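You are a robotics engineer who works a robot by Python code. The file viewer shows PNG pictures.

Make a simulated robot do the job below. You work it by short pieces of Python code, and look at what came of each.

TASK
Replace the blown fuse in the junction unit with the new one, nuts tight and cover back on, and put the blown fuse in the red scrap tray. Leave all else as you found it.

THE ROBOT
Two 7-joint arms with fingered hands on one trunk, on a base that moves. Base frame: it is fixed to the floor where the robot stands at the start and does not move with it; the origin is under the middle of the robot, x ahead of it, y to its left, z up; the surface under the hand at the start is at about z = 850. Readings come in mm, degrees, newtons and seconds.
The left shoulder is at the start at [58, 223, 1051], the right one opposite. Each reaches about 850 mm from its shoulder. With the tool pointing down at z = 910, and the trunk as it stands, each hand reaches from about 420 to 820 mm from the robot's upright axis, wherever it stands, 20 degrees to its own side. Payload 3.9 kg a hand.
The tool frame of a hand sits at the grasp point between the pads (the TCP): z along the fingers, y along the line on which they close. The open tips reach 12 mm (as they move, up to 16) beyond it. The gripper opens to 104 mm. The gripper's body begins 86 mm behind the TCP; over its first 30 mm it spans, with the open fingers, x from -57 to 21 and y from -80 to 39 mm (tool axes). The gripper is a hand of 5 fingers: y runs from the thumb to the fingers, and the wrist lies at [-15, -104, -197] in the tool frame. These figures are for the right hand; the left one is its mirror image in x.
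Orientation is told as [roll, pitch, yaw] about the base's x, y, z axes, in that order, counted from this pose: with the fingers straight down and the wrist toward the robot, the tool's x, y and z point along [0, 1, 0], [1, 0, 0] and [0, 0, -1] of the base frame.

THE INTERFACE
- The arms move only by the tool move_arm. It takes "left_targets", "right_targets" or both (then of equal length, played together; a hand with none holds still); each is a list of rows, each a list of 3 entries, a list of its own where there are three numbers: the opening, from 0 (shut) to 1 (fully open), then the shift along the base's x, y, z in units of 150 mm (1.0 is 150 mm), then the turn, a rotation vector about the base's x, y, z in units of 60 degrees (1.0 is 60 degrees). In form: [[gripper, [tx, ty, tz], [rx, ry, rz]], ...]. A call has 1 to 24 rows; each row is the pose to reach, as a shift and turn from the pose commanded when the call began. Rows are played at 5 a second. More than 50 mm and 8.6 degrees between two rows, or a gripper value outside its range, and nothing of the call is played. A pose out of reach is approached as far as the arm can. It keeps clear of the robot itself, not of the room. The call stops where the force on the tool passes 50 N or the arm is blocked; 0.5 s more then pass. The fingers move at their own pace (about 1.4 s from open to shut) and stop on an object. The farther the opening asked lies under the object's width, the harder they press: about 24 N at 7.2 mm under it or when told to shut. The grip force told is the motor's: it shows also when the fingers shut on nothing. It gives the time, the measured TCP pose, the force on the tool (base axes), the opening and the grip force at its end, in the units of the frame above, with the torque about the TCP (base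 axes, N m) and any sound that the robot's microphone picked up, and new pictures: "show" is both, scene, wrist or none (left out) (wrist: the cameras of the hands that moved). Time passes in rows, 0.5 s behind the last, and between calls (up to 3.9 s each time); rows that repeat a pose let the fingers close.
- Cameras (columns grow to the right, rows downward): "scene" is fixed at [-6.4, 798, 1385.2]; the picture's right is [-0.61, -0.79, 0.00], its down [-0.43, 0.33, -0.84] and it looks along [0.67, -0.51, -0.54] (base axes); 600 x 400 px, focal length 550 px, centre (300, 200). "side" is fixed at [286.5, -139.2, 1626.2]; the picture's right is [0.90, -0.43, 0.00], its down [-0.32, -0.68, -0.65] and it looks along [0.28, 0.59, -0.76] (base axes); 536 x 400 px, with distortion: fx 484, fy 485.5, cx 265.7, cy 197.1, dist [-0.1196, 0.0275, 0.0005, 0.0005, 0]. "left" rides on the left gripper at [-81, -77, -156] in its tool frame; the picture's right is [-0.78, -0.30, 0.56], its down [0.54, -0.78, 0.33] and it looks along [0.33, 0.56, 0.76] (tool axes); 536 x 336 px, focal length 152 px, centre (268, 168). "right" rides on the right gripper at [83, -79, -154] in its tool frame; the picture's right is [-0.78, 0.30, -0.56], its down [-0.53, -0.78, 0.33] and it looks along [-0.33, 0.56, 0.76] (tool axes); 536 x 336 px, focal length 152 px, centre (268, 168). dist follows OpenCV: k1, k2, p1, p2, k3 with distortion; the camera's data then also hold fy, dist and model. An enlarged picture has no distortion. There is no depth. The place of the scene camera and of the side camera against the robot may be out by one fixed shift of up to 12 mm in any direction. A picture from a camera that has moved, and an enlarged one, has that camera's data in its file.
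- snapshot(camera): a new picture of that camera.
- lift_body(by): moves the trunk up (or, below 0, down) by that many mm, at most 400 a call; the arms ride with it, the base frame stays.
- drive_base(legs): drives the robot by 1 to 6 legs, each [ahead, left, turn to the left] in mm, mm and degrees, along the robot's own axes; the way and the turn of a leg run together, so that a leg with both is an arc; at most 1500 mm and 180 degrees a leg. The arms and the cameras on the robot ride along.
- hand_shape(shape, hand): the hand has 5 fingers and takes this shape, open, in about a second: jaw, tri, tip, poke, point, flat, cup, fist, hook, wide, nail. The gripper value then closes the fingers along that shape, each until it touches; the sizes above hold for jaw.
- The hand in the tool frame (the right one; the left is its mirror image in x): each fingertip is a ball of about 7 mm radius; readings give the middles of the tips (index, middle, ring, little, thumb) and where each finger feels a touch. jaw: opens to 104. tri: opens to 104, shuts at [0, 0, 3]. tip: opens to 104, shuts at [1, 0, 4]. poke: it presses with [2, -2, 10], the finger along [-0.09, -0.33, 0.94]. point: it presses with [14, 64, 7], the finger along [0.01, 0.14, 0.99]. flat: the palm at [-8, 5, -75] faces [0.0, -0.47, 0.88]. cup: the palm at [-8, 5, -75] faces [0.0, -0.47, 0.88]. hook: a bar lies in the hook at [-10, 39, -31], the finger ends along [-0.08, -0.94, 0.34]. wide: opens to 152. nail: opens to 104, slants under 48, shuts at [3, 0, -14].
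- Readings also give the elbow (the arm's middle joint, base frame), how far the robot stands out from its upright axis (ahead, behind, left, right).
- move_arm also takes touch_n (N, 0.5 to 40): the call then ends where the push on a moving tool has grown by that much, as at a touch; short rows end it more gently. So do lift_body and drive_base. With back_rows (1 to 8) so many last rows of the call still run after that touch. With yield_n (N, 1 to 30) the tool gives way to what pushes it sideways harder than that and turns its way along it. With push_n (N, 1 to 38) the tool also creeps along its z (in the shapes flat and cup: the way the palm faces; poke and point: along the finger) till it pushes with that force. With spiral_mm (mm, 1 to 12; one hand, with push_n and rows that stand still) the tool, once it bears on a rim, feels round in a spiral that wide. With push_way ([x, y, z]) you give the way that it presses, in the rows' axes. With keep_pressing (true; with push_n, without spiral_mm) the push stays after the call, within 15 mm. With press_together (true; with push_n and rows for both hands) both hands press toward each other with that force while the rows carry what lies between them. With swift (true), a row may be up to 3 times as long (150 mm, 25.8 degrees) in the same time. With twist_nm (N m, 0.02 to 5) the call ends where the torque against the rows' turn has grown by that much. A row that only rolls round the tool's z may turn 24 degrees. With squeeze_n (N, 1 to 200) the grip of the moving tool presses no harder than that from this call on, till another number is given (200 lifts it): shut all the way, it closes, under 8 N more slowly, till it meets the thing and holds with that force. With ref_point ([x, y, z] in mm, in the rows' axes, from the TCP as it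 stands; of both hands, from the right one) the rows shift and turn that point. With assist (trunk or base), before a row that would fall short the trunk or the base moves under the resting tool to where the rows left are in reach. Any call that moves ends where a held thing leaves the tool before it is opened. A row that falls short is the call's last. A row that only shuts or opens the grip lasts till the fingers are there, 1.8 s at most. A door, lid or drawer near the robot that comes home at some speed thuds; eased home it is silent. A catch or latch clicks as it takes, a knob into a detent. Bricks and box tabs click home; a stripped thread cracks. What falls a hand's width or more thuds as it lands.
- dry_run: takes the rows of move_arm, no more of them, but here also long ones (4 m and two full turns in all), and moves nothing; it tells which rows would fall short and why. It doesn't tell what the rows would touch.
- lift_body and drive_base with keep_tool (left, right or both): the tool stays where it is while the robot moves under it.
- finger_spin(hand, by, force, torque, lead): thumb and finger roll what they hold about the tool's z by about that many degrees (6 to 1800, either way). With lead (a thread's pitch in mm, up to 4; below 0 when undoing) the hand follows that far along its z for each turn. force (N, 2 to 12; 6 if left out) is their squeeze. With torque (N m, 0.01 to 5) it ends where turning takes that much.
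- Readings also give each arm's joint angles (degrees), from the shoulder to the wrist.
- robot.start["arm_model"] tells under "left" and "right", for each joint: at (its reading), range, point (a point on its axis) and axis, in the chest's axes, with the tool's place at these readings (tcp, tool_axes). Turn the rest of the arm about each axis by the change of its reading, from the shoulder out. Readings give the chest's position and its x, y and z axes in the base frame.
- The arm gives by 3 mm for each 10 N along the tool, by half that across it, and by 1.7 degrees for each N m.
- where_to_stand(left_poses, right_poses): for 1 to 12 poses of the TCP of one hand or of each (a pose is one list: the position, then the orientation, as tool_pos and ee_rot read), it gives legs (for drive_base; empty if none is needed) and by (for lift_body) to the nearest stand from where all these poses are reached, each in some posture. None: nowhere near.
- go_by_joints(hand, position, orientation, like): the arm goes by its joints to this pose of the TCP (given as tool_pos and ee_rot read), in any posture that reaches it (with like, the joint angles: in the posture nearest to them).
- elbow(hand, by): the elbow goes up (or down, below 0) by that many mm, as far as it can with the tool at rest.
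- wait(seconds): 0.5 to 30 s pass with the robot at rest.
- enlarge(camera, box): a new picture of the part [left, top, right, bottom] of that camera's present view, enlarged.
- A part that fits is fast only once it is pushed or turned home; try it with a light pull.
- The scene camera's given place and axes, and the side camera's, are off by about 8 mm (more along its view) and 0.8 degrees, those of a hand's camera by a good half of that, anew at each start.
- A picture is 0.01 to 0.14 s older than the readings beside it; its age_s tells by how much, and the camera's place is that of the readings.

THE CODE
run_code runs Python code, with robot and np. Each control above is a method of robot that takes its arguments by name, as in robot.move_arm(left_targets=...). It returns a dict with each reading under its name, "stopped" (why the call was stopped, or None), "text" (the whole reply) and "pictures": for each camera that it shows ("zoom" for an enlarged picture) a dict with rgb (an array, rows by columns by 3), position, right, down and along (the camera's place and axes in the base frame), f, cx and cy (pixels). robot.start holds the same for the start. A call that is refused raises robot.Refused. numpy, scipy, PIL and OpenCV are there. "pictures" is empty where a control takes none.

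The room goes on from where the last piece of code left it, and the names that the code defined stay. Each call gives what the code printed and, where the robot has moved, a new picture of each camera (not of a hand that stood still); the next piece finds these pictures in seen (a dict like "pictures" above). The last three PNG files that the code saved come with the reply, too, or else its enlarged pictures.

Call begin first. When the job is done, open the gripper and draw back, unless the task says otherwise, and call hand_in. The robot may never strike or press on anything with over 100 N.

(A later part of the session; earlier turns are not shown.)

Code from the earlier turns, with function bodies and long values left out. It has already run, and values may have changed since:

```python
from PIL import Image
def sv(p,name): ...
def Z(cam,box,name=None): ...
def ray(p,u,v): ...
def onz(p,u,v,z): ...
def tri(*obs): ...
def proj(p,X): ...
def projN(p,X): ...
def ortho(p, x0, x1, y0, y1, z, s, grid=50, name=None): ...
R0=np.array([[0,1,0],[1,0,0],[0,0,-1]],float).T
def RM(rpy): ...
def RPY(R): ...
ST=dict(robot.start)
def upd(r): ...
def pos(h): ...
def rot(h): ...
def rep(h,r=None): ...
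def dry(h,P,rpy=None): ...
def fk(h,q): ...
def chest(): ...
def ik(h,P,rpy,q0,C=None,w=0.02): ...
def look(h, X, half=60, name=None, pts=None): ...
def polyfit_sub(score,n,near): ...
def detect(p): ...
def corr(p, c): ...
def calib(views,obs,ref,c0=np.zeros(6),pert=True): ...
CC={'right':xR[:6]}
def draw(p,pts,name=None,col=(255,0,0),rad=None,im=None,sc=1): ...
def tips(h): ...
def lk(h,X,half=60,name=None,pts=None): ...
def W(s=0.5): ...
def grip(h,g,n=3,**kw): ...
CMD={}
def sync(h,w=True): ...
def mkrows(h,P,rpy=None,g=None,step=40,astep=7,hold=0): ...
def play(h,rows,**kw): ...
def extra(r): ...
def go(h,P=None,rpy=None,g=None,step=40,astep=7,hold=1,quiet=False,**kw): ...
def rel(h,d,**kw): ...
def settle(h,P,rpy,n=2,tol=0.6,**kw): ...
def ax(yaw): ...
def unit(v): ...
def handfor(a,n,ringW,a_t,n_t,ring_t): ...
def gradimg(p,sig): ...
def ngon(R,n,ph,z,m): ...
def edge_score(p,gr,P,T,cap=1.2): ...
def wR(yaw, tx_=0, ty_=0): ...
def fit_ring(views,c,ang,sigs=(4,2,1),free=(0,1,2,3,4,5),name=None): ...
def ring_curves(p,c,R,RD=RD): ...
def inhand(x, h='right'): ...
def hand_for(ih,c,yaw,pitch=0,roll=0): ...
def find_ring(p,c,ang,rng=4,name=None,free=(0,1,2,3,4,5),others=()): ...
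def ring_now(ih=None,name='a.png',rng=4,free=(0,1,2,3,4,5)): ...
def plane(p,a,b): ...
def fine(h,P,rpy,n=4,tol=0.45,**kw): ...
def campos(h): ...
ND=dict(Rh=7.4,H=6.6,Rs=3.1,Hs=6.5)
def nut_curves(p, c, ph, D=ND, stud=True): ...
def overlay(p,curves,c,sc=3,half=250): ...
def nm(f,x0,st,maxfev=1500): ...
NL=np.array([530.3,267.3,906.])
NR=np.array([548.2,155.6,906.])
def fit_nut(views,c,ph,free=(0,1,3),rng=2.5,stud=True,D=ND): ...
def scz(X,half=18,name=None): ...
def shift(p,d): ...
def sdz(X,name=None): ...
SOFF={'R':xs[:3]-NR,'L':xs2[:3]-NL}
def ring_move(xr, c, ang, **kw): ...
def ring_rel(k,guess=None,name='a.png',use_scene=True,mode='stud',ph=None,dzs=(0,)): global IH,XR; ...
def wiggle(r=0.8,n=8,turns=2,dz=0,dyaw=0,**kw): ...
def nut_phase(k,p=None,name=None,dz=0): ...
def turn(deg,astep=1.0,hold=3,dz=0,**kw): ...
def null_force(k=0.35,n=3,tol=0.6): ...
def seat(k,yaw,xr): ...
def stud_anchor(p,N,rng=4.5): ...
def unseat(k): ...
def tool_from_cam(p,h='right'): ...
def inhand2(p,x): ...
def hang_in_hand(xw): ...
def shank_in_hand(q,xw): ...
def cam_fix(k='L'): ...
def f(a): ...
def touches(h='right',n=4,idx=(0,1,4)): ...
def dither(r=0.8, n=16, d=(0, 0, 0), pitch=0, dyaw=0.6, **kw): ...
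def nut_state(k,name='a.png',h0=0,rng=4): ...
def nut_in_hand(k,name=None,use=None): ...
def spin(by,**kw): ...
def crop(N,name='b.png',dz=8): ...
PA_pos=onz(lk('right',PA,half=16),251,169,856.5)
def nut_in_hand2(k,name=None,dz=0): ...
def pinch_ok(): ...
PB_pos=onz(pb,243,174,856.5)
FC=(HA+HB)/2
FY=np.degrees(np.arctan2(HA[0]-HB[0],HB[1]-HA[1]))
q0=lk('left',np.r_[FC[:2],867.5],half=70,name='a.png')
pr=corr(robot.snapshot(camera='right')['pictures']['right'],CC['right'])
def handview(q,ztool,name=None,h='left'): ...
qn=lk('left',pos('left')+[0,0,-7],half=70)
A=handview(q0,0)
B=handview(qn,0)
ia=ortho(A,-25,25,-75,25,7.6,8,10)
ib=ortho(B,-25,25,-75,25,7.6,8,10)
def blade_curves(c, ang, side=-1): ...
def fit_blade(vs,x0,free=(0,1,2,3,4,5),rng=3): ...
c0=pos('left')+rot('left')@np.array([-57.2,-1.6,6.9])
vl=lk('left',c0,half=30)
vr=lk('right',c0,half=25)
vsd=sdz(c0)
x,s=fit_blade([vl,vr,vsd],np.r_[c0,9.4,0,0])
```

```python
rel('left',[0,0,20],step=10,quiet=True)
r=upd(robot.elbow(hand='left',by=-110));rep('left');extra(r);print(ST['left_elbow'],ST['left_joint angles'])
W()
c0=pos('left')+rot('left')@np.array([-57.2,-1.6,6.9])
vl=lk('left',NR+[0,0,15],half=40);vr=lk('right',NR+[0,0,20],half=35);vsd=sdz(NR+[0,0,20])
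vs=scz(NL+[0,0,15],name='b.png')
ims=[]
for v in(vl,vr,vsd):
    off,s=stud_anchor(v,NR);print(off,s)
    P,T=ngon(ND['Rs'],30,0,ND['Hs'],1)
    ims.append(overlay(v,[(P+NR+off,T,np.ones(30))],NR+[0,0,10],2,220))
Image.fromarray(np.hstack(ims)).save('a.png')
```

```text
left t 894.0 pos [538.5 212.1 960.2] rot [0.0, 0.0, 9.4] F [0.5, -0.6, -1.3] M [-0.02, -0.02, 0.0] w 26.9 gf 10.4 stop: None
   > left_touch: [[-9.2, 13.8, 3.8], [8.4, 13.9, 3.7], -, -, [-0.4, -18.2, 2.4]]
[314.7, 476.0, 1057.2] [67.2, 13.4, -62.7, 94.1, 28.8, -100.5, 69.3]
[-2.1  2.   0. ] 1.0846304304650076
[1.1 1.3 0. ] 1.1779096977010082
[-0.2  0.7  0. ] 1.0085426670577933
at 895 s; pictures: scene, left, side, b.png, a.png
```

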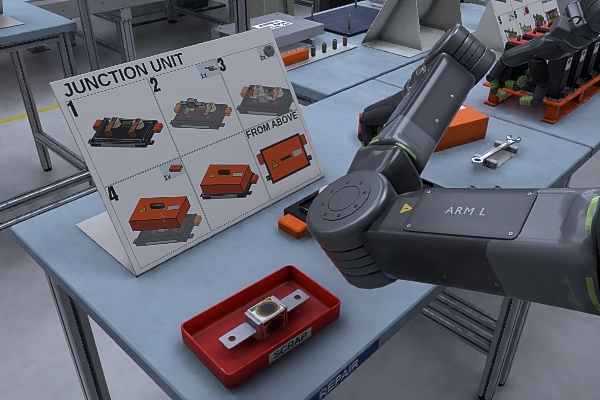

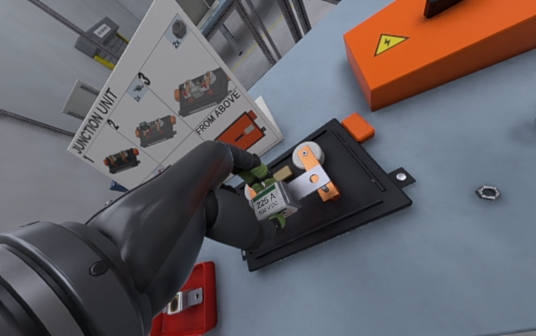

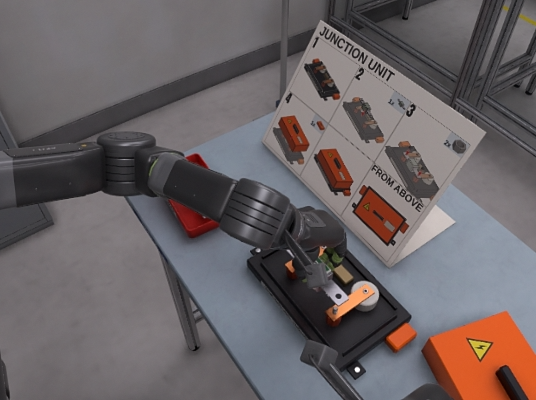

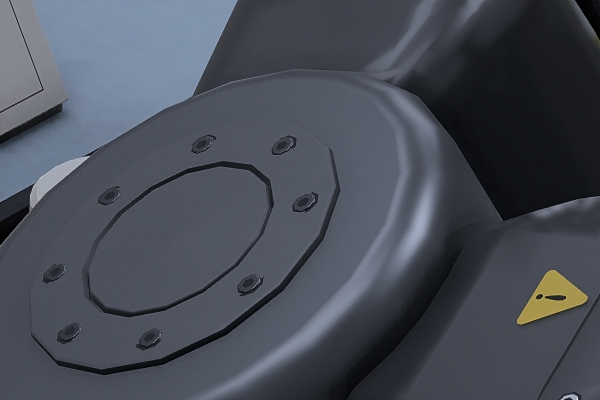

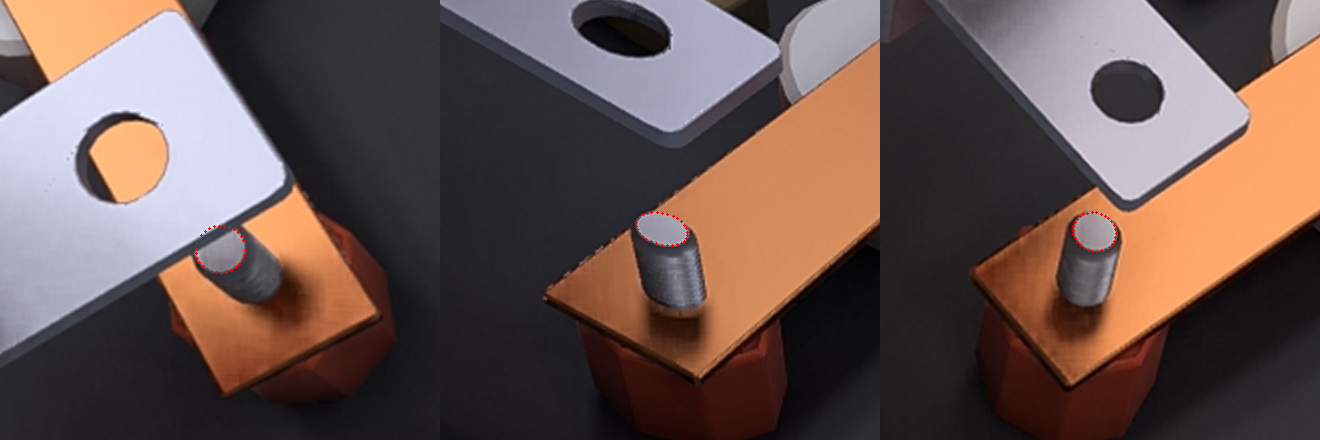

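```python
OFFS={'left':np.array([-2.1,2.0,0]),'right':np.array([1.1,1.3,0]),'side':np.array([-0.2,0.7,0])}
vs3=[shift(vl,OFFS['left']),shift(vr,OFFS['right']),shift(vsd,OFFS['side'])]
x,s=fit_blade(vs3,np.r_[c0+[1,-1,0],9.8,0,0]);print(x,s,c0)
r=upd(robot.elbow(hand='left',by=220));rep('left');extra(r);print(ST['left_elbow'],ST['left_joint angles'])
W()
vs=scz(NL+[0,0,15],name='b.png')
```

```text
[547.6 154.4 953.7   9.   -3.1  -0.5] 1.1630497180338943 [546.2 155.2 953.3]
left t 896.5 pos [538.6 212.  960.3] rot [-0.1, -0.1, 9.4] F [-0.3, -0.4, -1.6] M [-0.03, 0.02, -0.02] w 26.8 gf 9.7 stop: None
   > left_touch: [[-8.9, 14.1, 4.0], [9.5, 14.2, 3.0], -, -, [0.3, -18.3, 2.8]]
[329.8, 474.5, 1271.6] [109.5, 13.5, -117.0, 94.2, 66.3, -67.2, 98.9]
at 897 s; pictures: scene, side, b.png
```

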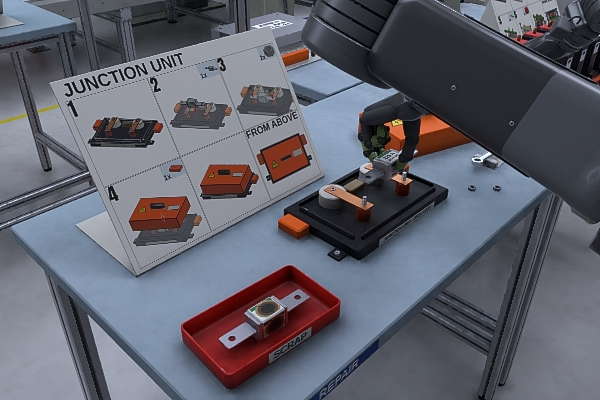

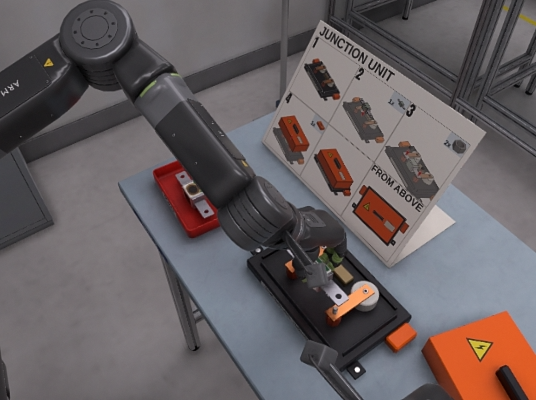

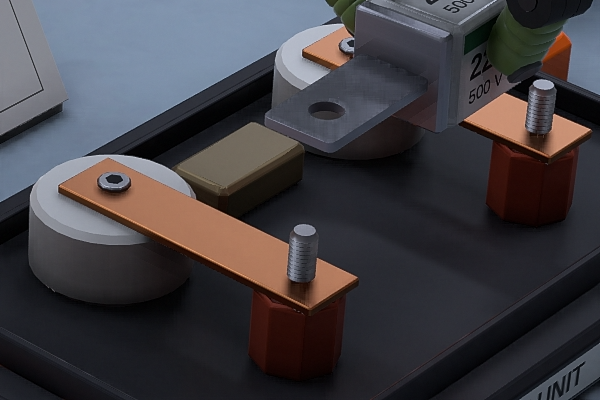

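```python
offs,s=stud_anchor(vs,NL);print(offs,s,SOFF);OFFS['scene']=offs
SP=112.8
def fuse_curves(x,end):
    # x: fuse centre (blade-top level), yaw,pitch,roll ; end=-1 right, +1 left
    R=wR(*x[3:]);P,T=ngon(4.85,36,0,0,1)
    t=np.linspace(-11,28,30);E=[np.c_[t,np.full(30,s*11.4),np.zeros(30)] for s in(1,-1)]
    t=np.linspace(-9.5,9.5,14);E.append(np.c_[np.full(14,-13.0),t,np.zeros(14)])
    TT=[np.tile([1,0,0],(30,1))]*2+[np.tile([0,1,0],(14,1))]
    P=np.vstack([P]+E)+[-SP/2,0,0];T=np.vstack([T]+TT);w=np.r_[np.full(36,1.5),np.ones(74)]
    if end>0: P=P*[-1,1,1];T=T*[-1,1,1]
    return x[:3]+P@R.T,T@R.T,w
def fuse_fit(x0,name='a.png',use=('left','right','side','scene')):
    x=np.array(x0,float);R=wR(*x[3:]);hr=x[:3]-R[:,0]*SP/2;hl=x[:3]+R[:,0]*SP/2
    V=[]
    for k in use:
        if k=='left': V.append((shift(lk('left',hr,half=30),OFFS[k]),-1))
        if k=='right': V.append((shift(lk('right',hr,half=25),OFFS[k]),-1))
        if k=='side': V.append((shift(sdz(hr),OFFS[k]),-1))
        if k=='scene': V.append((shift(scz(hl),OFFS[k]),1))
    for sig in(4,2.5,1.2):
        grs=[gradimg(v,sig) for v,e in V]
        def sc(x):
            t=0
            for (v,e),g in zip(V,grs):
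                P,T,w=fuse_curves(x,e);t+=(edge_score(v,g,P,T)*w).sum()/w.sum()
            return t
        r=min((nm(lambda y:-sc(y),x+[0,0,0,0,dp,0],np.array([.7,.7,.7,.5,1,1])) for dp in((0,-2,2) if sig==4 else(0,))),key=lambda r:r.fun);x=r.x
    R=wR(*x[3:]);hr=x[:3]-R[:,0]*SP/2;hl=x[:3]+R[:,0]*SP/2
    with np.printoptions(precision=2): print('fuse',x,'sc %.2f'%(-r.fun/len(V)),'R hole-stud top',hr-NR-[0,0,6.1],'L',hl-NL-[0,0,6.1])
    if name: Image.fromarray(np.hstack([overlay(v,[fuse_curves(x,e)],(hr if e<0 else hl)-[0,0,3],2,170) for v,e in V])).save(name)
    return x
XF=fuse_fit(np.r_[np.array([547.6,154.4,953.7])+wR(9.3,-2,0)[:,0]*SP/2,9.3,-2,0])
```

```text
[ 0.2 -1.4  0. ] 1.2601467395791524 {'R': array([ 0.5, -0.3,  0. ]), 'L': array([ 0.2, -1.4,  0. ])}
fuse [537.8  209.75 951.7    9.92  -2.06   0.  ] sc 1.00 R hole-stud top [-0.69 -1.37 41.62] L [-2.21 -2.03 37.57]
at 897 s; pictures: a.png
```

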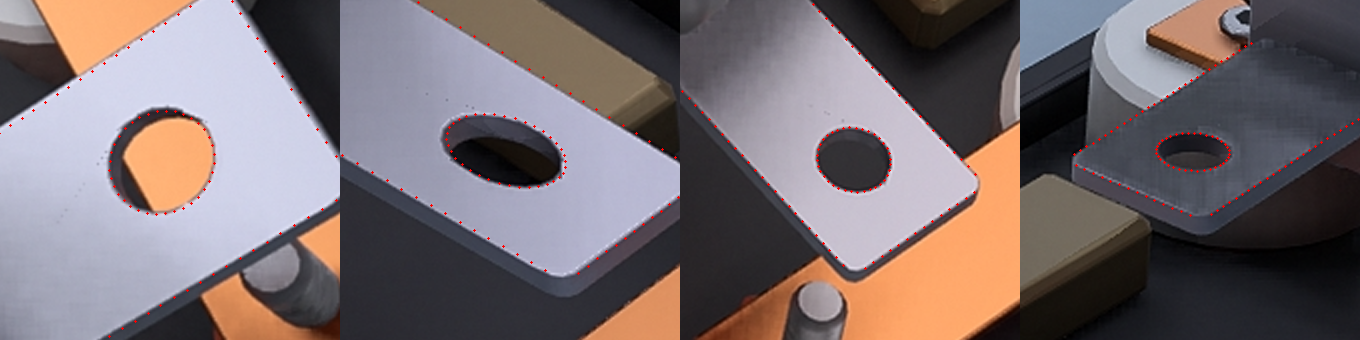

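```python
MID=(NL+NR)/2
def fuse_move(x,c,ang=(9.1,0,0),**kw):
    dR=wR(*ang)@wR(*x[3:]).T;P0,Rc=CMD['left'];arm=x[:3]-pos('left')
    P=P0+arm-dR@arm+(np.array(c)-x[:3]);kw.setdefault('step',6);kw.setdefault('astep',1.5);kw.setdefault('hold',2)
    r=go('left',P,dR@Rc,**kw);W();return np.r_[c,ang]
xg=fuse_move(XF,np.r_[MID[:2],926],touch_n=3)
print(ST['left_elbow'])
XF=fuse_fit(xg,use=('right','side','scene'))
```

```text
left t 899.1 pos [537.1 212.9 935.5] rot [1.9, 0.1, 8.2] F [-0.1, -1.0, -0.4] M [0.02, -0.02, -0.03] w 26.8 gf 9.7 stop: None
   > left_mean force: [0.09, 0.14, -1.44]
   > left_touch: [[-9.4, 14.3, 3.5], [8.8, 14.4, 4.0], -, -, [-0.2, -18.0, 2.5]]
   > right_mean force: [-0.24, 0.16, -0.12]
[338.3, 471.5, 1247.7]
fuse [537.96 210.87 926.97   9.63  -0.55   0.37] sc 1.11 R hole-stud top [-0.81 -0.33 15.41] L [-1.77 -0.82 14.33]
at 900 s; pictures: scene, left, side, a.png
```

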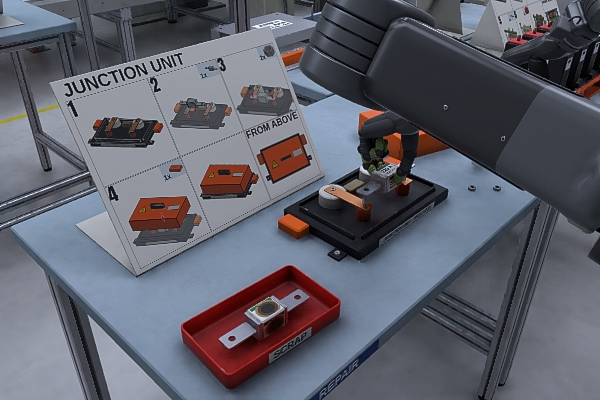

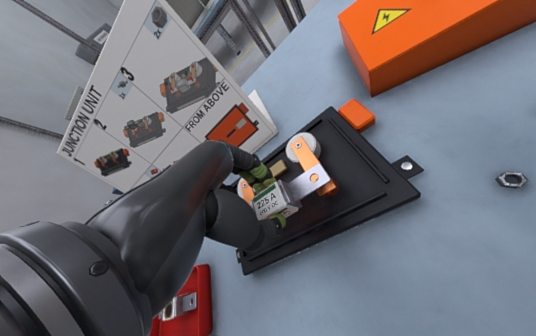

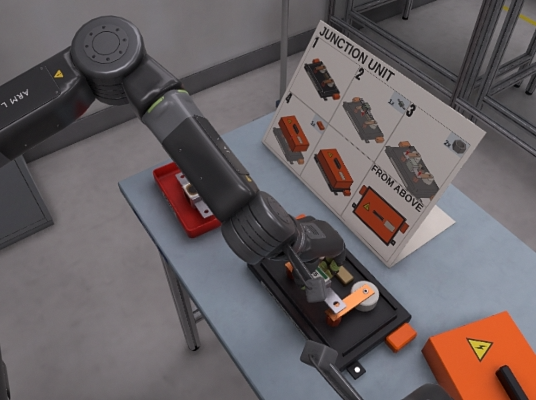

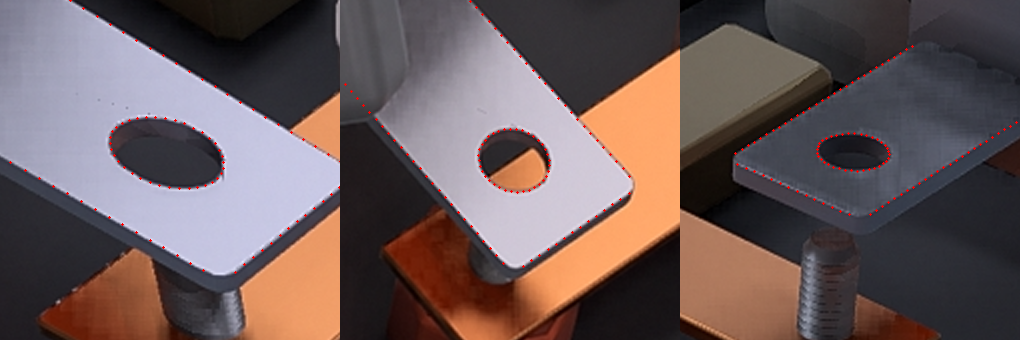

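```python
xg=fuse_move(XF,np.r_[MID[:2],917.5],touch_n=2,step=3,quiet=True);rep('left')
XF=fuse_fit(xg,use=('right','side','scene'))
```

```text
left t 901.5 pos [539.4 212.7 925.6] rot [2.5, -0.3, 7.8] F [-0.2, 0.1, -1.6] M [0.05, 0.01, -0.01] w 26.7 gf 10.3 stop: None
fuse [539.71 211.57 916.3    9.22   0.13   0.05] sc 1.07 R hole-stud top [0.55 0.3  4.07] L [ 0.37 -0.06  4.32]
at 902 s; pictures: scene, left, side, a.png
```

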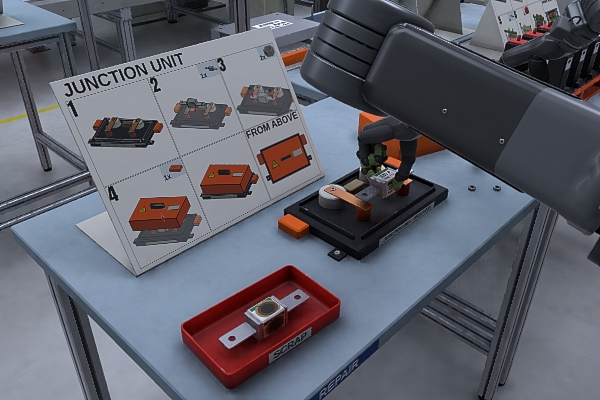

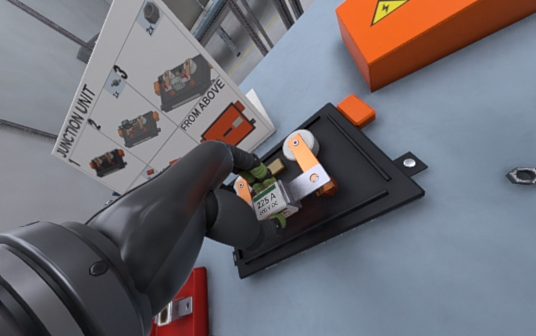

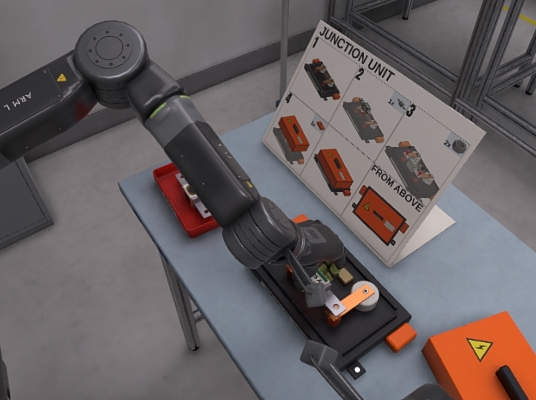

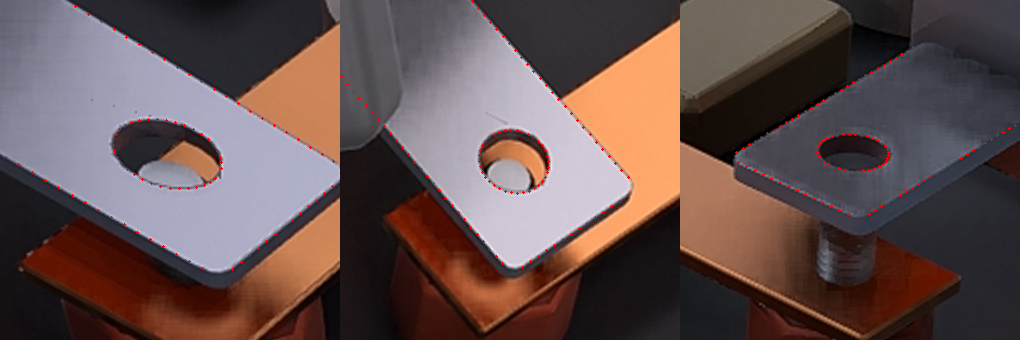

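```python
xg=fuse_move(XF,np.r_[MID[:2]+[0.2,0],908],ang=(9.15,0,0),touch_n=2,step=1.5,quiet=True);rep('left');print(ST['left_mean force'])
XF=fuse_fit(xg,use=('right','side','scene'))
```

```text
left t 903.9 pos [538.4 213.3 918.4] rot [2.5, -0.3, 7.8] F [0.1, 0.6, -1.9] M [-0.04, 0.0, -0.02] w 26.8 gf 9.6 stop: None
[-0.44, -0.07, -1.5]
fuse [538.99 212.1  908.84   8.63  -0.26   0.77] sc 1.01 R hole-stud top [-0.74  0.74 -3.01] L [ 0.23  0.56 -3.51]
at 904 s; pictures: scene, left, side, a.png
```

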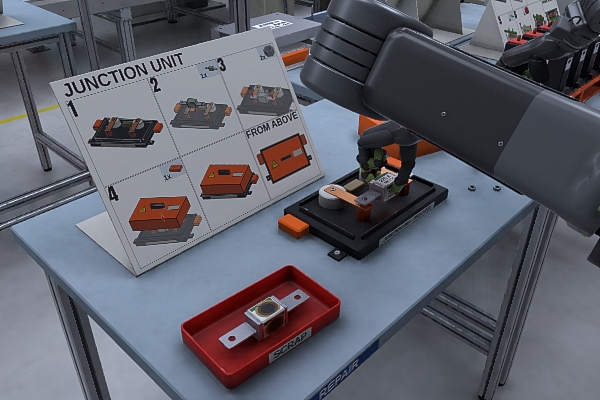

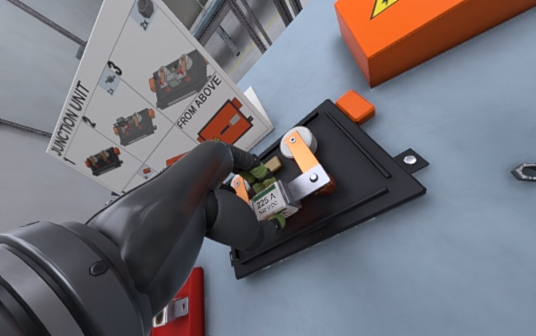

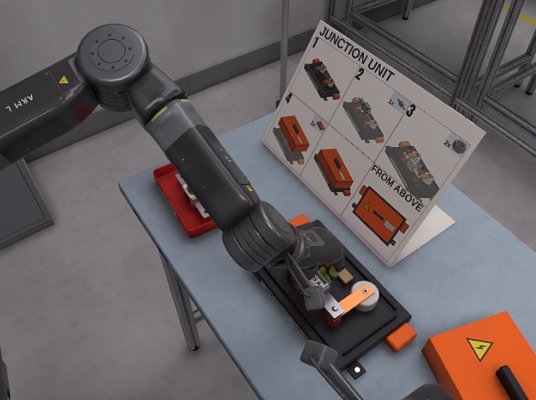

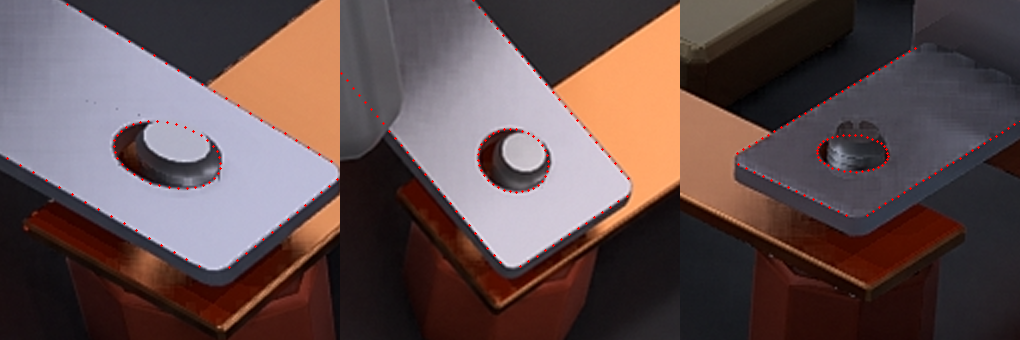

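```python
xg=fuse_move(XF,np.r_[MID[:2]+[0.0,0.2],899],ang=(8.9,0,0.4),touch_n=2,step=1.5,quiet=True);rep('left');print(ST['left_mean force'])
XF=fuse_fit(np.r_[XF[:2],pos('left')[2]-9.5,XF[3:]],use=('right','side','scene'))
```

```text
left t 906.0 pos [539.8 212.8 908.3] rot [2.4, -0.9, 7.9] F [-0.2, -0.5, -0.9] M [0.02, -0.02, 0.01] w 26.5 gf 10.0 stop: stopped in row 8 (left hand): the force on the tool changed by as much as was asked; the commanded pose now lies on the row's line, as far along as the tool got
   > left_touch: [[-9.2, 13.7, 4.7], [9.1, 14.5, 4.2], -, -, [0.3, -17.5, 3.0]]
   > stopped in row 8 (left hand): the force on the tool changed by as much as was asked; the commanded pose now lies on the row's line, as far along as the tool got
left t 906.5 pos [539.8 212.6 908.4] rot [2.4, -0.9, 7.9] F [0.0, 0.1, -0.6] M [-0.01, 0.0, -0.01] w 26.5 gf 10.2 stop: None
[0.29, 0.67, -1.01]
fuse [539.7  211.11 899.99   8.49  -0.22   0.49] sc 0.94 R hole-stud top [ -0.17  -0.27 -11.89] L [  1.07  -0.41 -12.33]
at 907 s; pictures: scene, left, side, a.png
```

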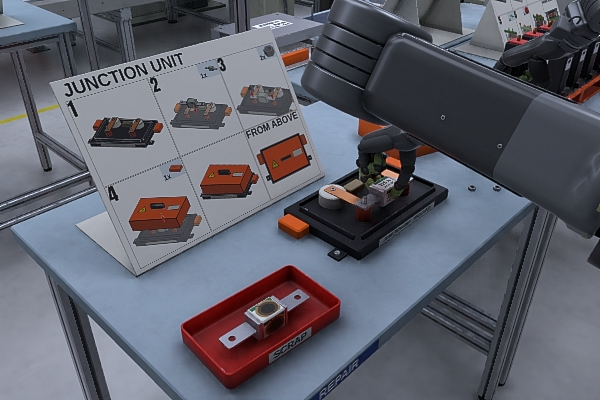

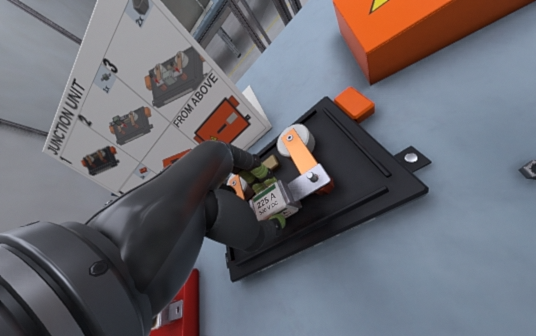

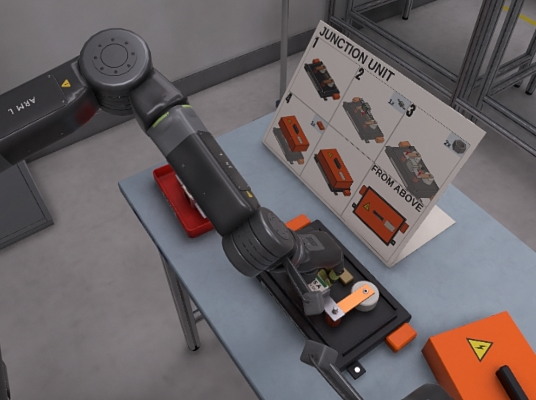

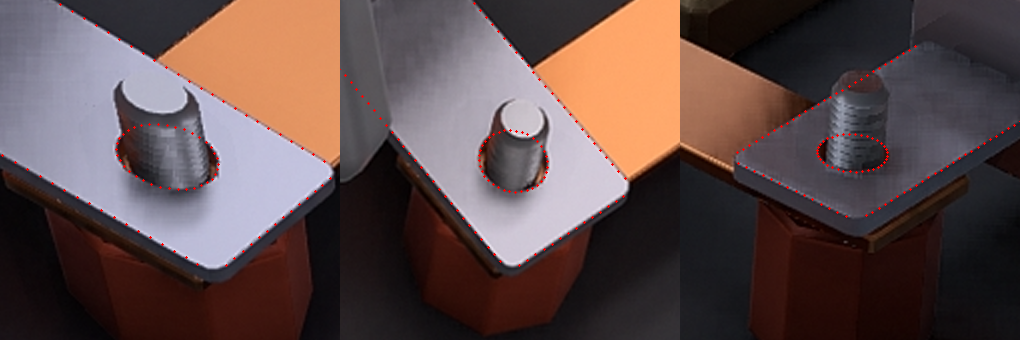

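```python
grip('left',0.5,n=5)
rel('left',[0,0,50],step=8,touch_n=4)
XF=fuse_fit(XF,use=('right','side','scene'),name='b.png')
go('left',[480,400,1050],[0,0,0],step=30)
go('left',[450,520,1130],[0,0,0],step=30);print(ST['left_elbow'])
```

```text
left t 908.7 pos [538.8 212.6 908.3] rot [2.4, -0.9, 7.9] F [-0.4, -0.4, -0.7] M [-0.03, -0.02, 0.02] w 52.4 gf 0.1 stop: None
   > left_mean force: [0.03, -0.15, -0.16]
   > right_mean force: [-0.08, 0.16, -0.04]
left t 911.3 pos [540.8 213.5 958.5] rot [2.6, -0.9, 7.8] F [-0.2, 0.1, 0.2] M [0.0, -0.02, -0.01] w 52.4 gf 0.0 stop: None
fuse [539.33 211.15 899.71   8.74   0.01  -0.71] sc 1.00 R hole-stud top [ -0.31  -0.19 -12.4 ] L [  0.46  -0.4  -12.38]
left t 913.6 pos [ 478.2  400.6 1049.6] rot [0.0, -0.1, -0.2] F [0.3, 0.5, -0.3] M [0.03, -0.05, 0.0] w 52.4 gf 0.0 stop: None
left t 915.8 pos [ 450.9  520.8 1131.5] rot [0.0, -0.1, -0.2] F [0.3, 0.7, 0.2] M [0.01, -0.03, -0.01] w 52.4 gf 0.1 stop: None
[114.1, 720.3, 1259.4]
at 916 s; pictures: scene, left, side, b.png
```

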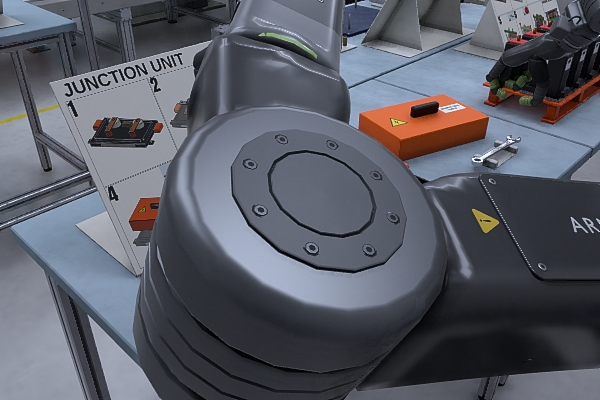

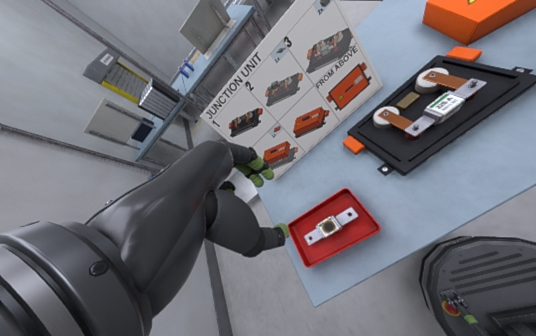

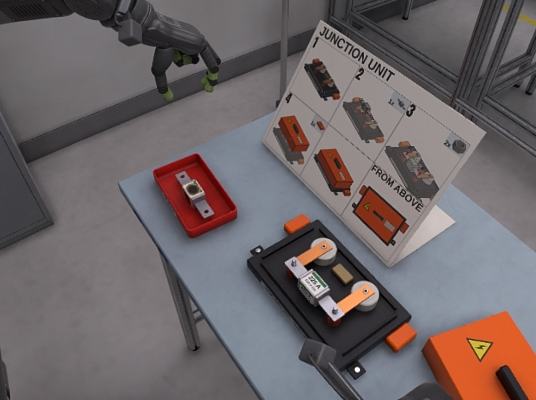

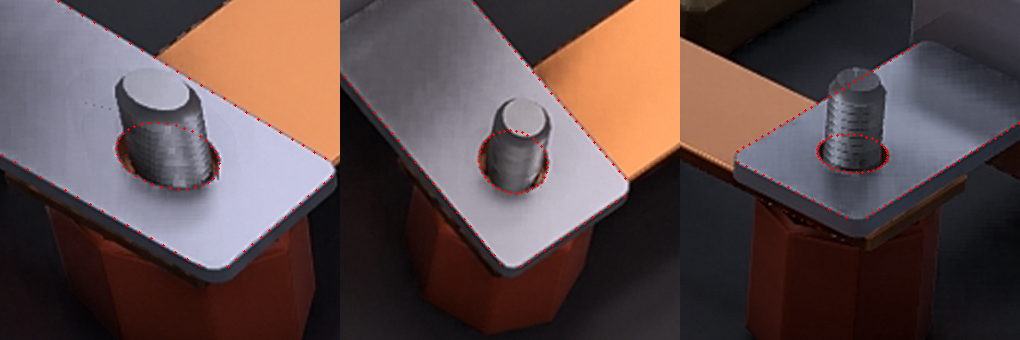

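```python
r=upd(robot.elbow(hand='left',by=-170));rep('left');extra(r);print(ST['left_elbow'],ST['left_joint angles'])
print(PA_pos,PB_pos)
a=lk('right',np.r_[PA_pos[:2],856],half=20,name='a.png');b=lk('right',np.r_[PB_pos[:2],856],half=20,name='b.png')
```

```text
left t 918.5 pos [ 451.2  520.8 1131.3] rot [-0.1, -0.1, -0.2] F [0.6, 0.1, 1.1] M [-0.01, 0.0, 0.0] w 52.4 gf 0.0 stop: None
[207.8, 671.4, 1095.5] [62.5, 52.8, -18.3, 114.2, 61.6, -111.1, 32.3]
[502.3  12.1 856.5] [475.2 -25.6 856.5]
at 918 s; pictures: scene, side, a.png, b.png
```

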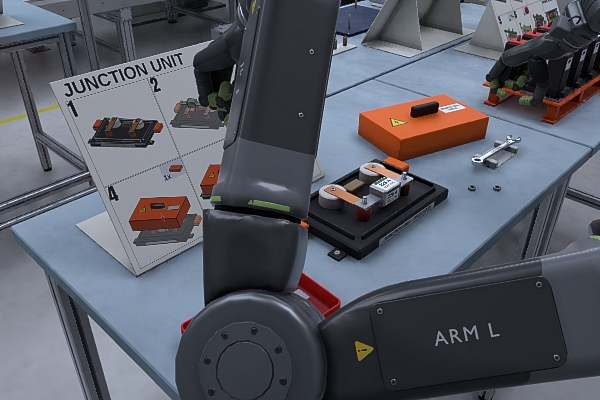

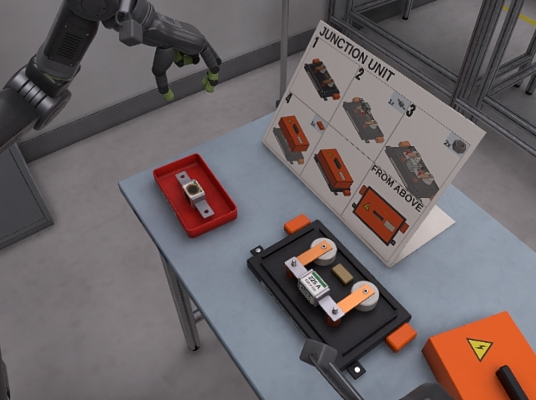

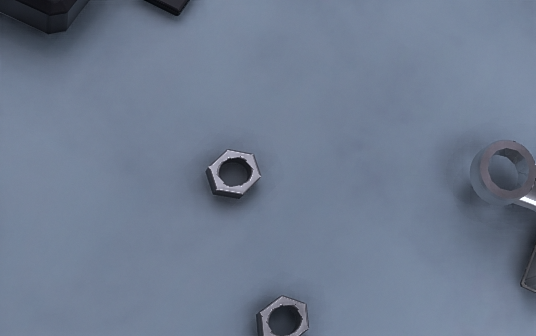

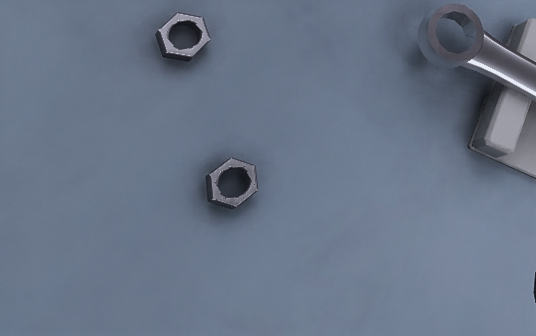

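```python
def tnut(c,name=None,ph0=None,p=None,rng=3):
    if p is None: p=lk('right',np.r_[c[:2],856.3],half=14)
    def cur(x):
        P,T,w=nut_curves(p,x[:3],x[3],ND,False);P2,T2=ngon(4.1,24,0,0,1)
        return np.vstack([P,P2+x[:3]]),np.vstack([T,T2]),np.r_[w,np.full(24,.7)]
    gr=gradimg(p,1.3)
    def sc(x):
        P,T,w=cur(x);return (edge_score(p,gr,P,T)*w).sum()/w.sum()
    g=np.arange(-rng,rng+.01,.75);phs=np.arange(0,60,8) if ph0 is None else [ph0]
    x=max((np.array([c[0]+a,c[1]+b,856.3,ph]) for a in g for b in g for ph in phs),key=sc)
    r=nm(lambda d:-sc(x+[d[0],d[1],0,d[2]]),np.zeros(3),np.array([.3,.3,2]));x=x+[r.x[0],r.x[1],0,r.x[2]];x[3]%=60
    Pt,Rt=tool_from_cam(p)
    print('nut',x,'sc %.2f'%-r.fun,'in hand',Rt.T@(x[:3]-Pt))
    if name: Image.fromarray(overlay(p,[cur(x)],x[:3],3,220)).save(name)
    return x
XA=tnut(PA_pos,'a.png',p=a);XB=tnut(PB_pos,'b.png',p=b)
print(ST['right_fingertips'],ST['right_grip_width'])
```

```text
nut [502.9  13.  856.3  54. ] sc 0.99 in hand [ 74.4   6.8 147.3]
nut [474.6 -25.1 856.3  41.6] sc 0.85 in hand [ 39.  -24.8 147.3]
[[2.0, 20.9, -14.2], [-7.8, -3.9, -47.2], [-23.8, -6.7, -54.8], [-37.5, -8.1, -61.6], [2.7, -20.0, -15.7]] 26.3
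at 918 s; pictures: a.png, b.png
```

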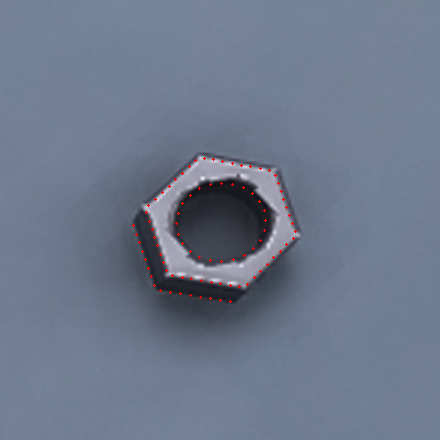

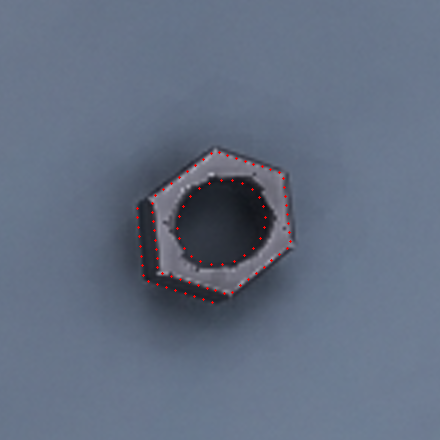

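```python
def over_nut(X,z,yaw,g=0.22):
    ex,ey=ax(yaw);return np.r_[(X[:3]-3.0*ex)[:2],z]
yw=11.6
go('right',over_nut(XB,900,yw),[0,0,yw],g=0.22,step=25,quiet=True)
settle('right',over_nut(XB,858,yw),[0,0,yw],step=12,touch_n=3)
XB=tnut(XB,'a.png',ph0=XB[3]);print(ST['right_fingertips'])
lk('right',XB[:3],half=25,name='b.png');
```

```text
right t 923.9 pos [475.4 -28.4 859. ] rot [0.2, 0.0, 11.8] F [-0.1, 0.4, 1.0] M [0.04, 0.03, -0.02] w 22.3 gf 0.0 stop: None
nut [472.7 -24.2 856.3  40.7] sc 0.65 in hand [ 4.2 -1.1  2.1]
[[2.9, 17.7, -13.0], [-9.2, -4.1, -47.5], [-25.0, -6.8, -55.0], [-36.0, -8.5, -61.8], [2.1, -19.0, -14.9]]
at 924 s; pictures: scene, right, side, a.png, b.png
```

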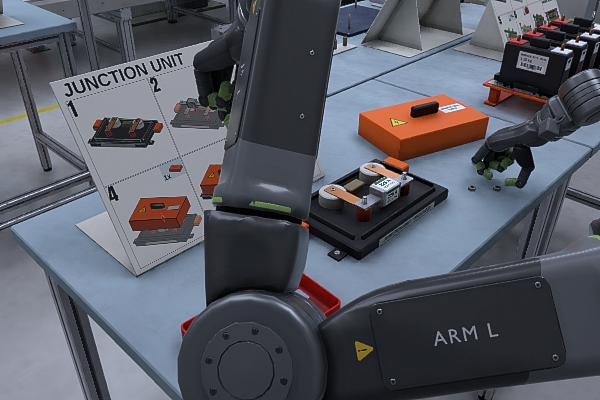

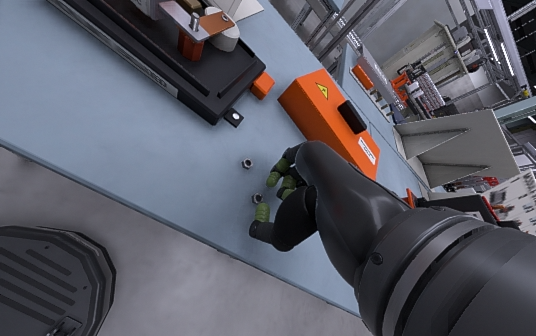

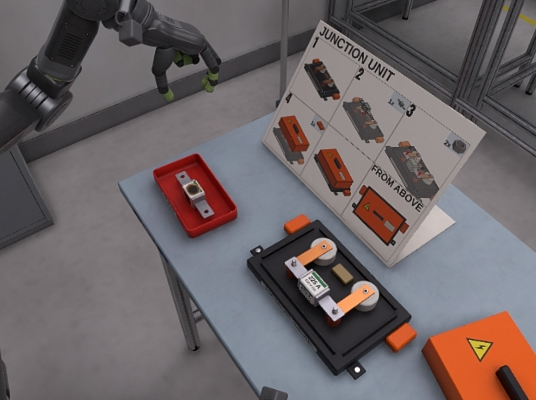

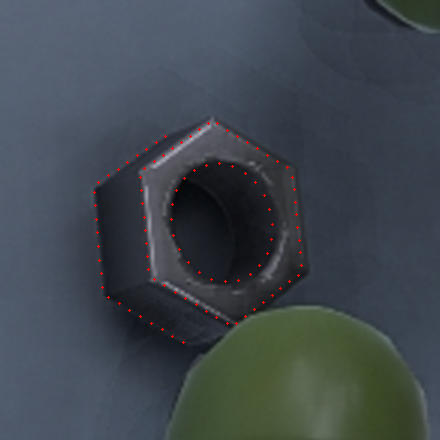

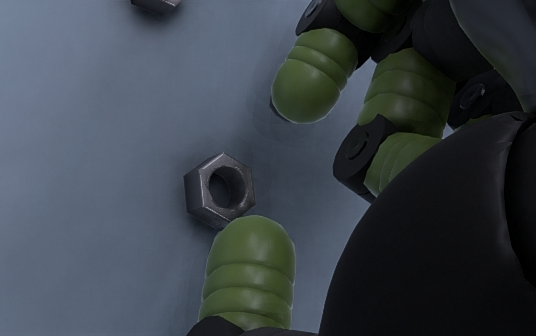

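```python
ex,ey=ax(yw)
rel('right',ex*0.9-ey*0.8+[0,0,-11],step=4,touch_n=3,quiet=True);W();rep('right')
XB=tnut(XB,'a.png',ph0=XB[3])
r=play('right',[[0.22,[0,0,0],[0,0,0]]]*8,push_n=3);rep('right');extra(r)
XB=tnut(XB,'b.png',ph0=XB[3]);print(ST['right_fingertips'])
```

```text
right t 925.4 pos [472.2 -27.1 847. ] rot [0.2, -0.1, 11.8] F [-0.1, -0.4, 0.5] M [-0.02, 0.01, -0.01] w 22.3 gf 0.0 stop: None
nut [475.  -25.4 856.3  41.3] sc 0.63 in hand [ 2.   1.6 -8.5]
right t 927.1 pos [473.3 -27.7 842.4] rot [0.4, -0.2, 11.8] F [-0.1, -0.2, 3.7] M [0.02, 0.0, -0.01] w 23.4 gf 0.0 stop: None
   > left_mean force: [-0.12, -0.11, 0.07]
   > right_mean force: [0.02, -0.3, 1.55]
   > right_touch: [[5.9, 13.4, -6.6], -, -, -, [2.1, -19.7, -7.0]]
nut [473.8 -24.3 856.3  41.5] sc 0.64 in hand [  2.3   0.9 -13.7]
[[2.1, 19.8, -15.1], [-9.2, -4.1, -47.5], [-25.0, -6.8, -55.0], [-36.0, -8.5, -61.8], [2.1, -19.0, -14.9]]
at 927 s; pictures: scene, right, side, a.png, b.png
```

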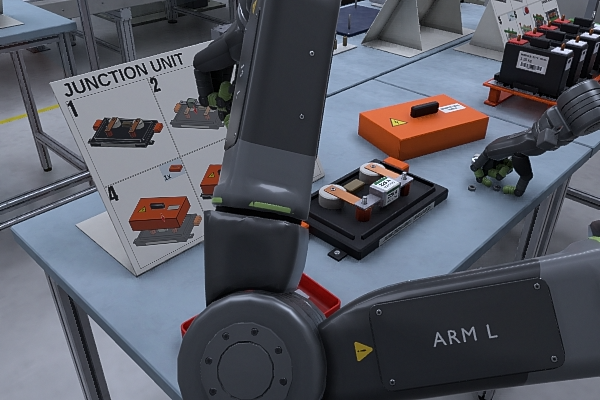

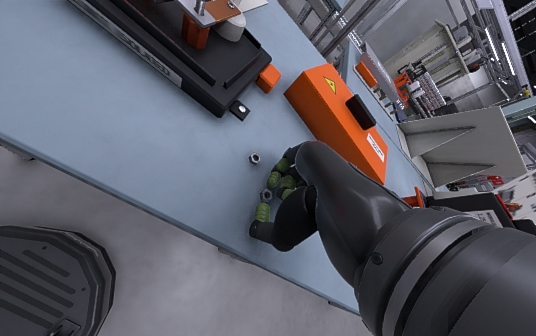

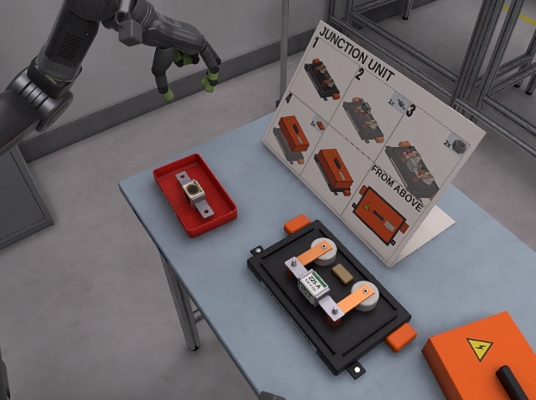

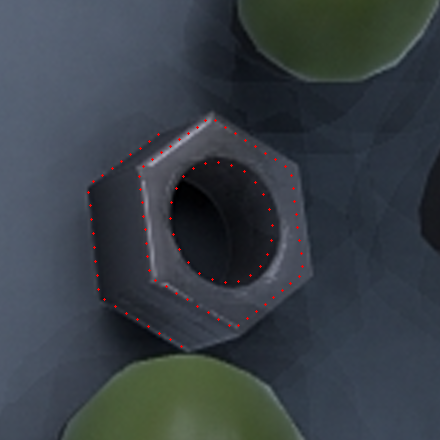

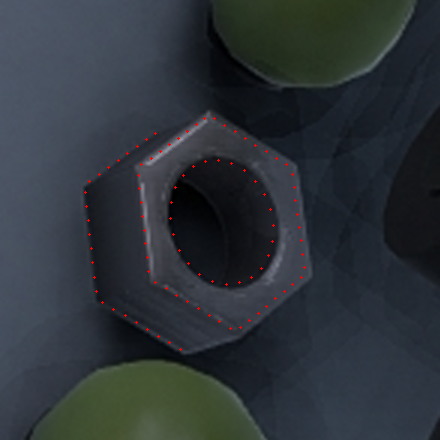

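```python
r=play('right',[[0.0,[0,0,0],[0,0,0]]]*6,push_n=3,squeeze_n=5);rep('right');extra(r)
XB=tnut(XB,'a.png',ph0=XB[3]);print(ST['right_fingertips'])
rel('right',[0,0,32],step=8,hold=2);touches(n=2,idx=(0,4))
p=lk('right',pos('right')+rot('right')@[3,0,-12],half=14,name='b.png')
scz(pos('right')+[0,0,10],name='c.png');
```

```text
right t 928.9 pos [472.2 -27.7 843.2] rot [-0.1, 0.1, 11.9] F [0.8, 0.2, 3.3] M [0.04, -0.03, 0.0] w 9.4 gf 5.4 stop: None
   > left_mean force: [-0.11, -0.04, 0.03]
   > right_mean force: [1.05, -0.15, 3.15]
   > right_touch: [[3.9, 8.8, -8.8], -, -, -, [1.4, -8.0, -13.4]]
nut [472.2 -24.6 856.3  45.4] sc 0.51 in hand [  3.4   0.1 -13.1]
[[3.8, 10.8, -14.3], [-8.8, -3.8, -54.5], [-24.0, -6.8, -62.3], [-35.6, -8.3, -66.8], [2.8, -13.1, -15.1]]
right t 930.3 pos [473.3 -28.2 872.6] rot [-0.1, 0.3, 11.8] F [0.1, -0.9, -1.1] M [0.02, -0.01, -0.03] w 8.7 gf 4.9 stop: None
   > left_mean force: [-0.15, -0.22, 0.12]
   > right_mean force: [-0.34, 0.06, -0.17]
   > right_touch: [[2.8, 4.4, -11.3], -, -, -, [2.1, -7.0, -11.9]]
touch [[3.6, 4.9, -11.0], [2.3, -7.3, -11.7]] F [-0.1 -0.2 -0.1] w 8.7 gf 4.8
at 931 s; pictures: scene, right, side, a.png, b.png, c.png
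```

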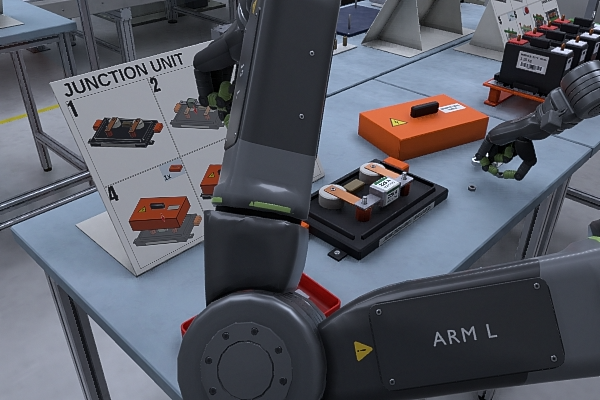

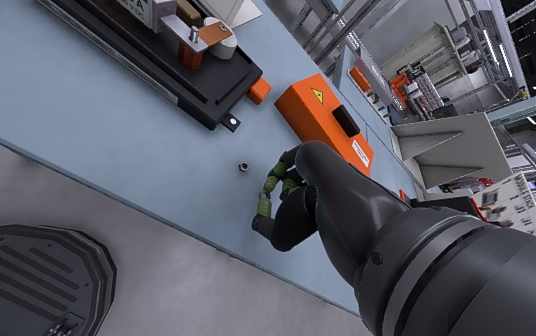

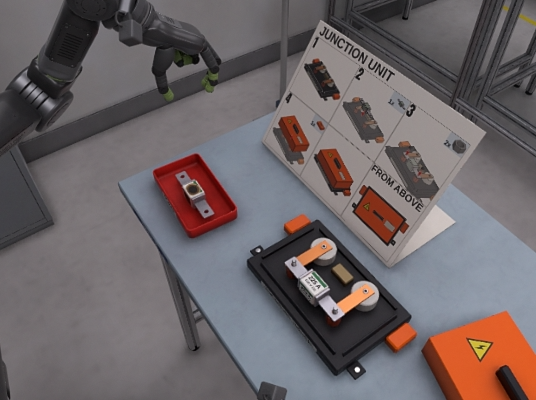

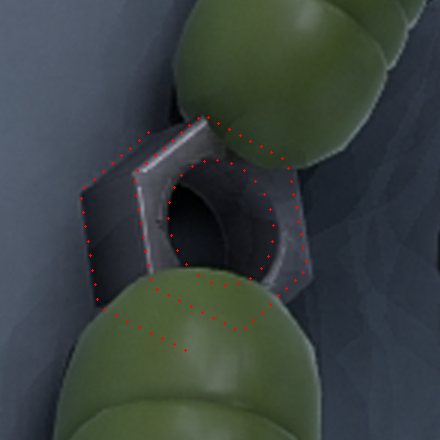

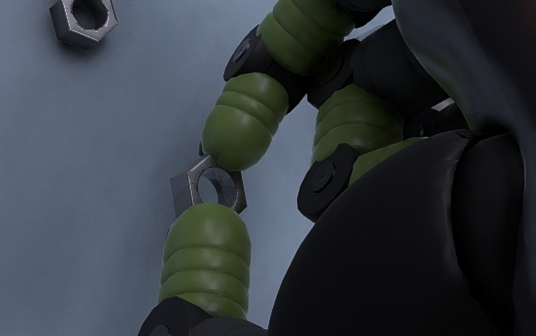

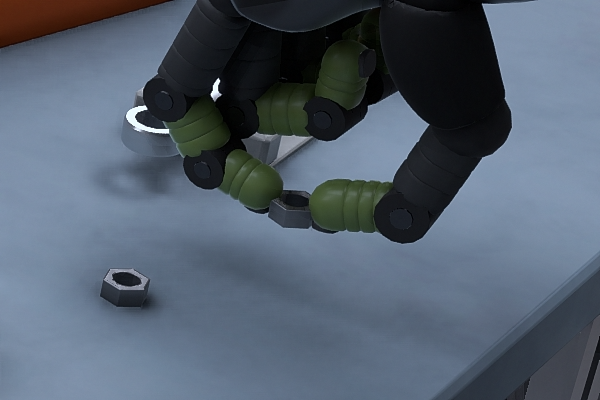

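```python
go('right',[480,-10,960],[0,0,11],step=15,quiet=True)
go('right',over_nut(NL,960,11),[0,0,11],step=20,quiet=True)
settle('right',over_nut(NL,922,11),[0,0,11],step=10,touch_n=3);touches(n=1,idx=(0,4))
p=lk('right',NL+[0,0,16],half=18,name='a.png')
crop(NL,'b.png',dz=16);
```

```text
right t 940.4 pos [529.4 262.8 921.9] rot [0.3, 0.1, 10.8] F [0.4, -0.3, 0.3] M [-0.02, -0.01, -0.04] w 7.4 gf 5.1 stop: None
touch [[0.4, 4.7, -7.9], [-0.5, -8.8, -8.3]] F [ 0.1  0.3 -0.1] w 7.4 gf 5.0
at 941 s; pictures: scene, right, side, a.png, b.png
```

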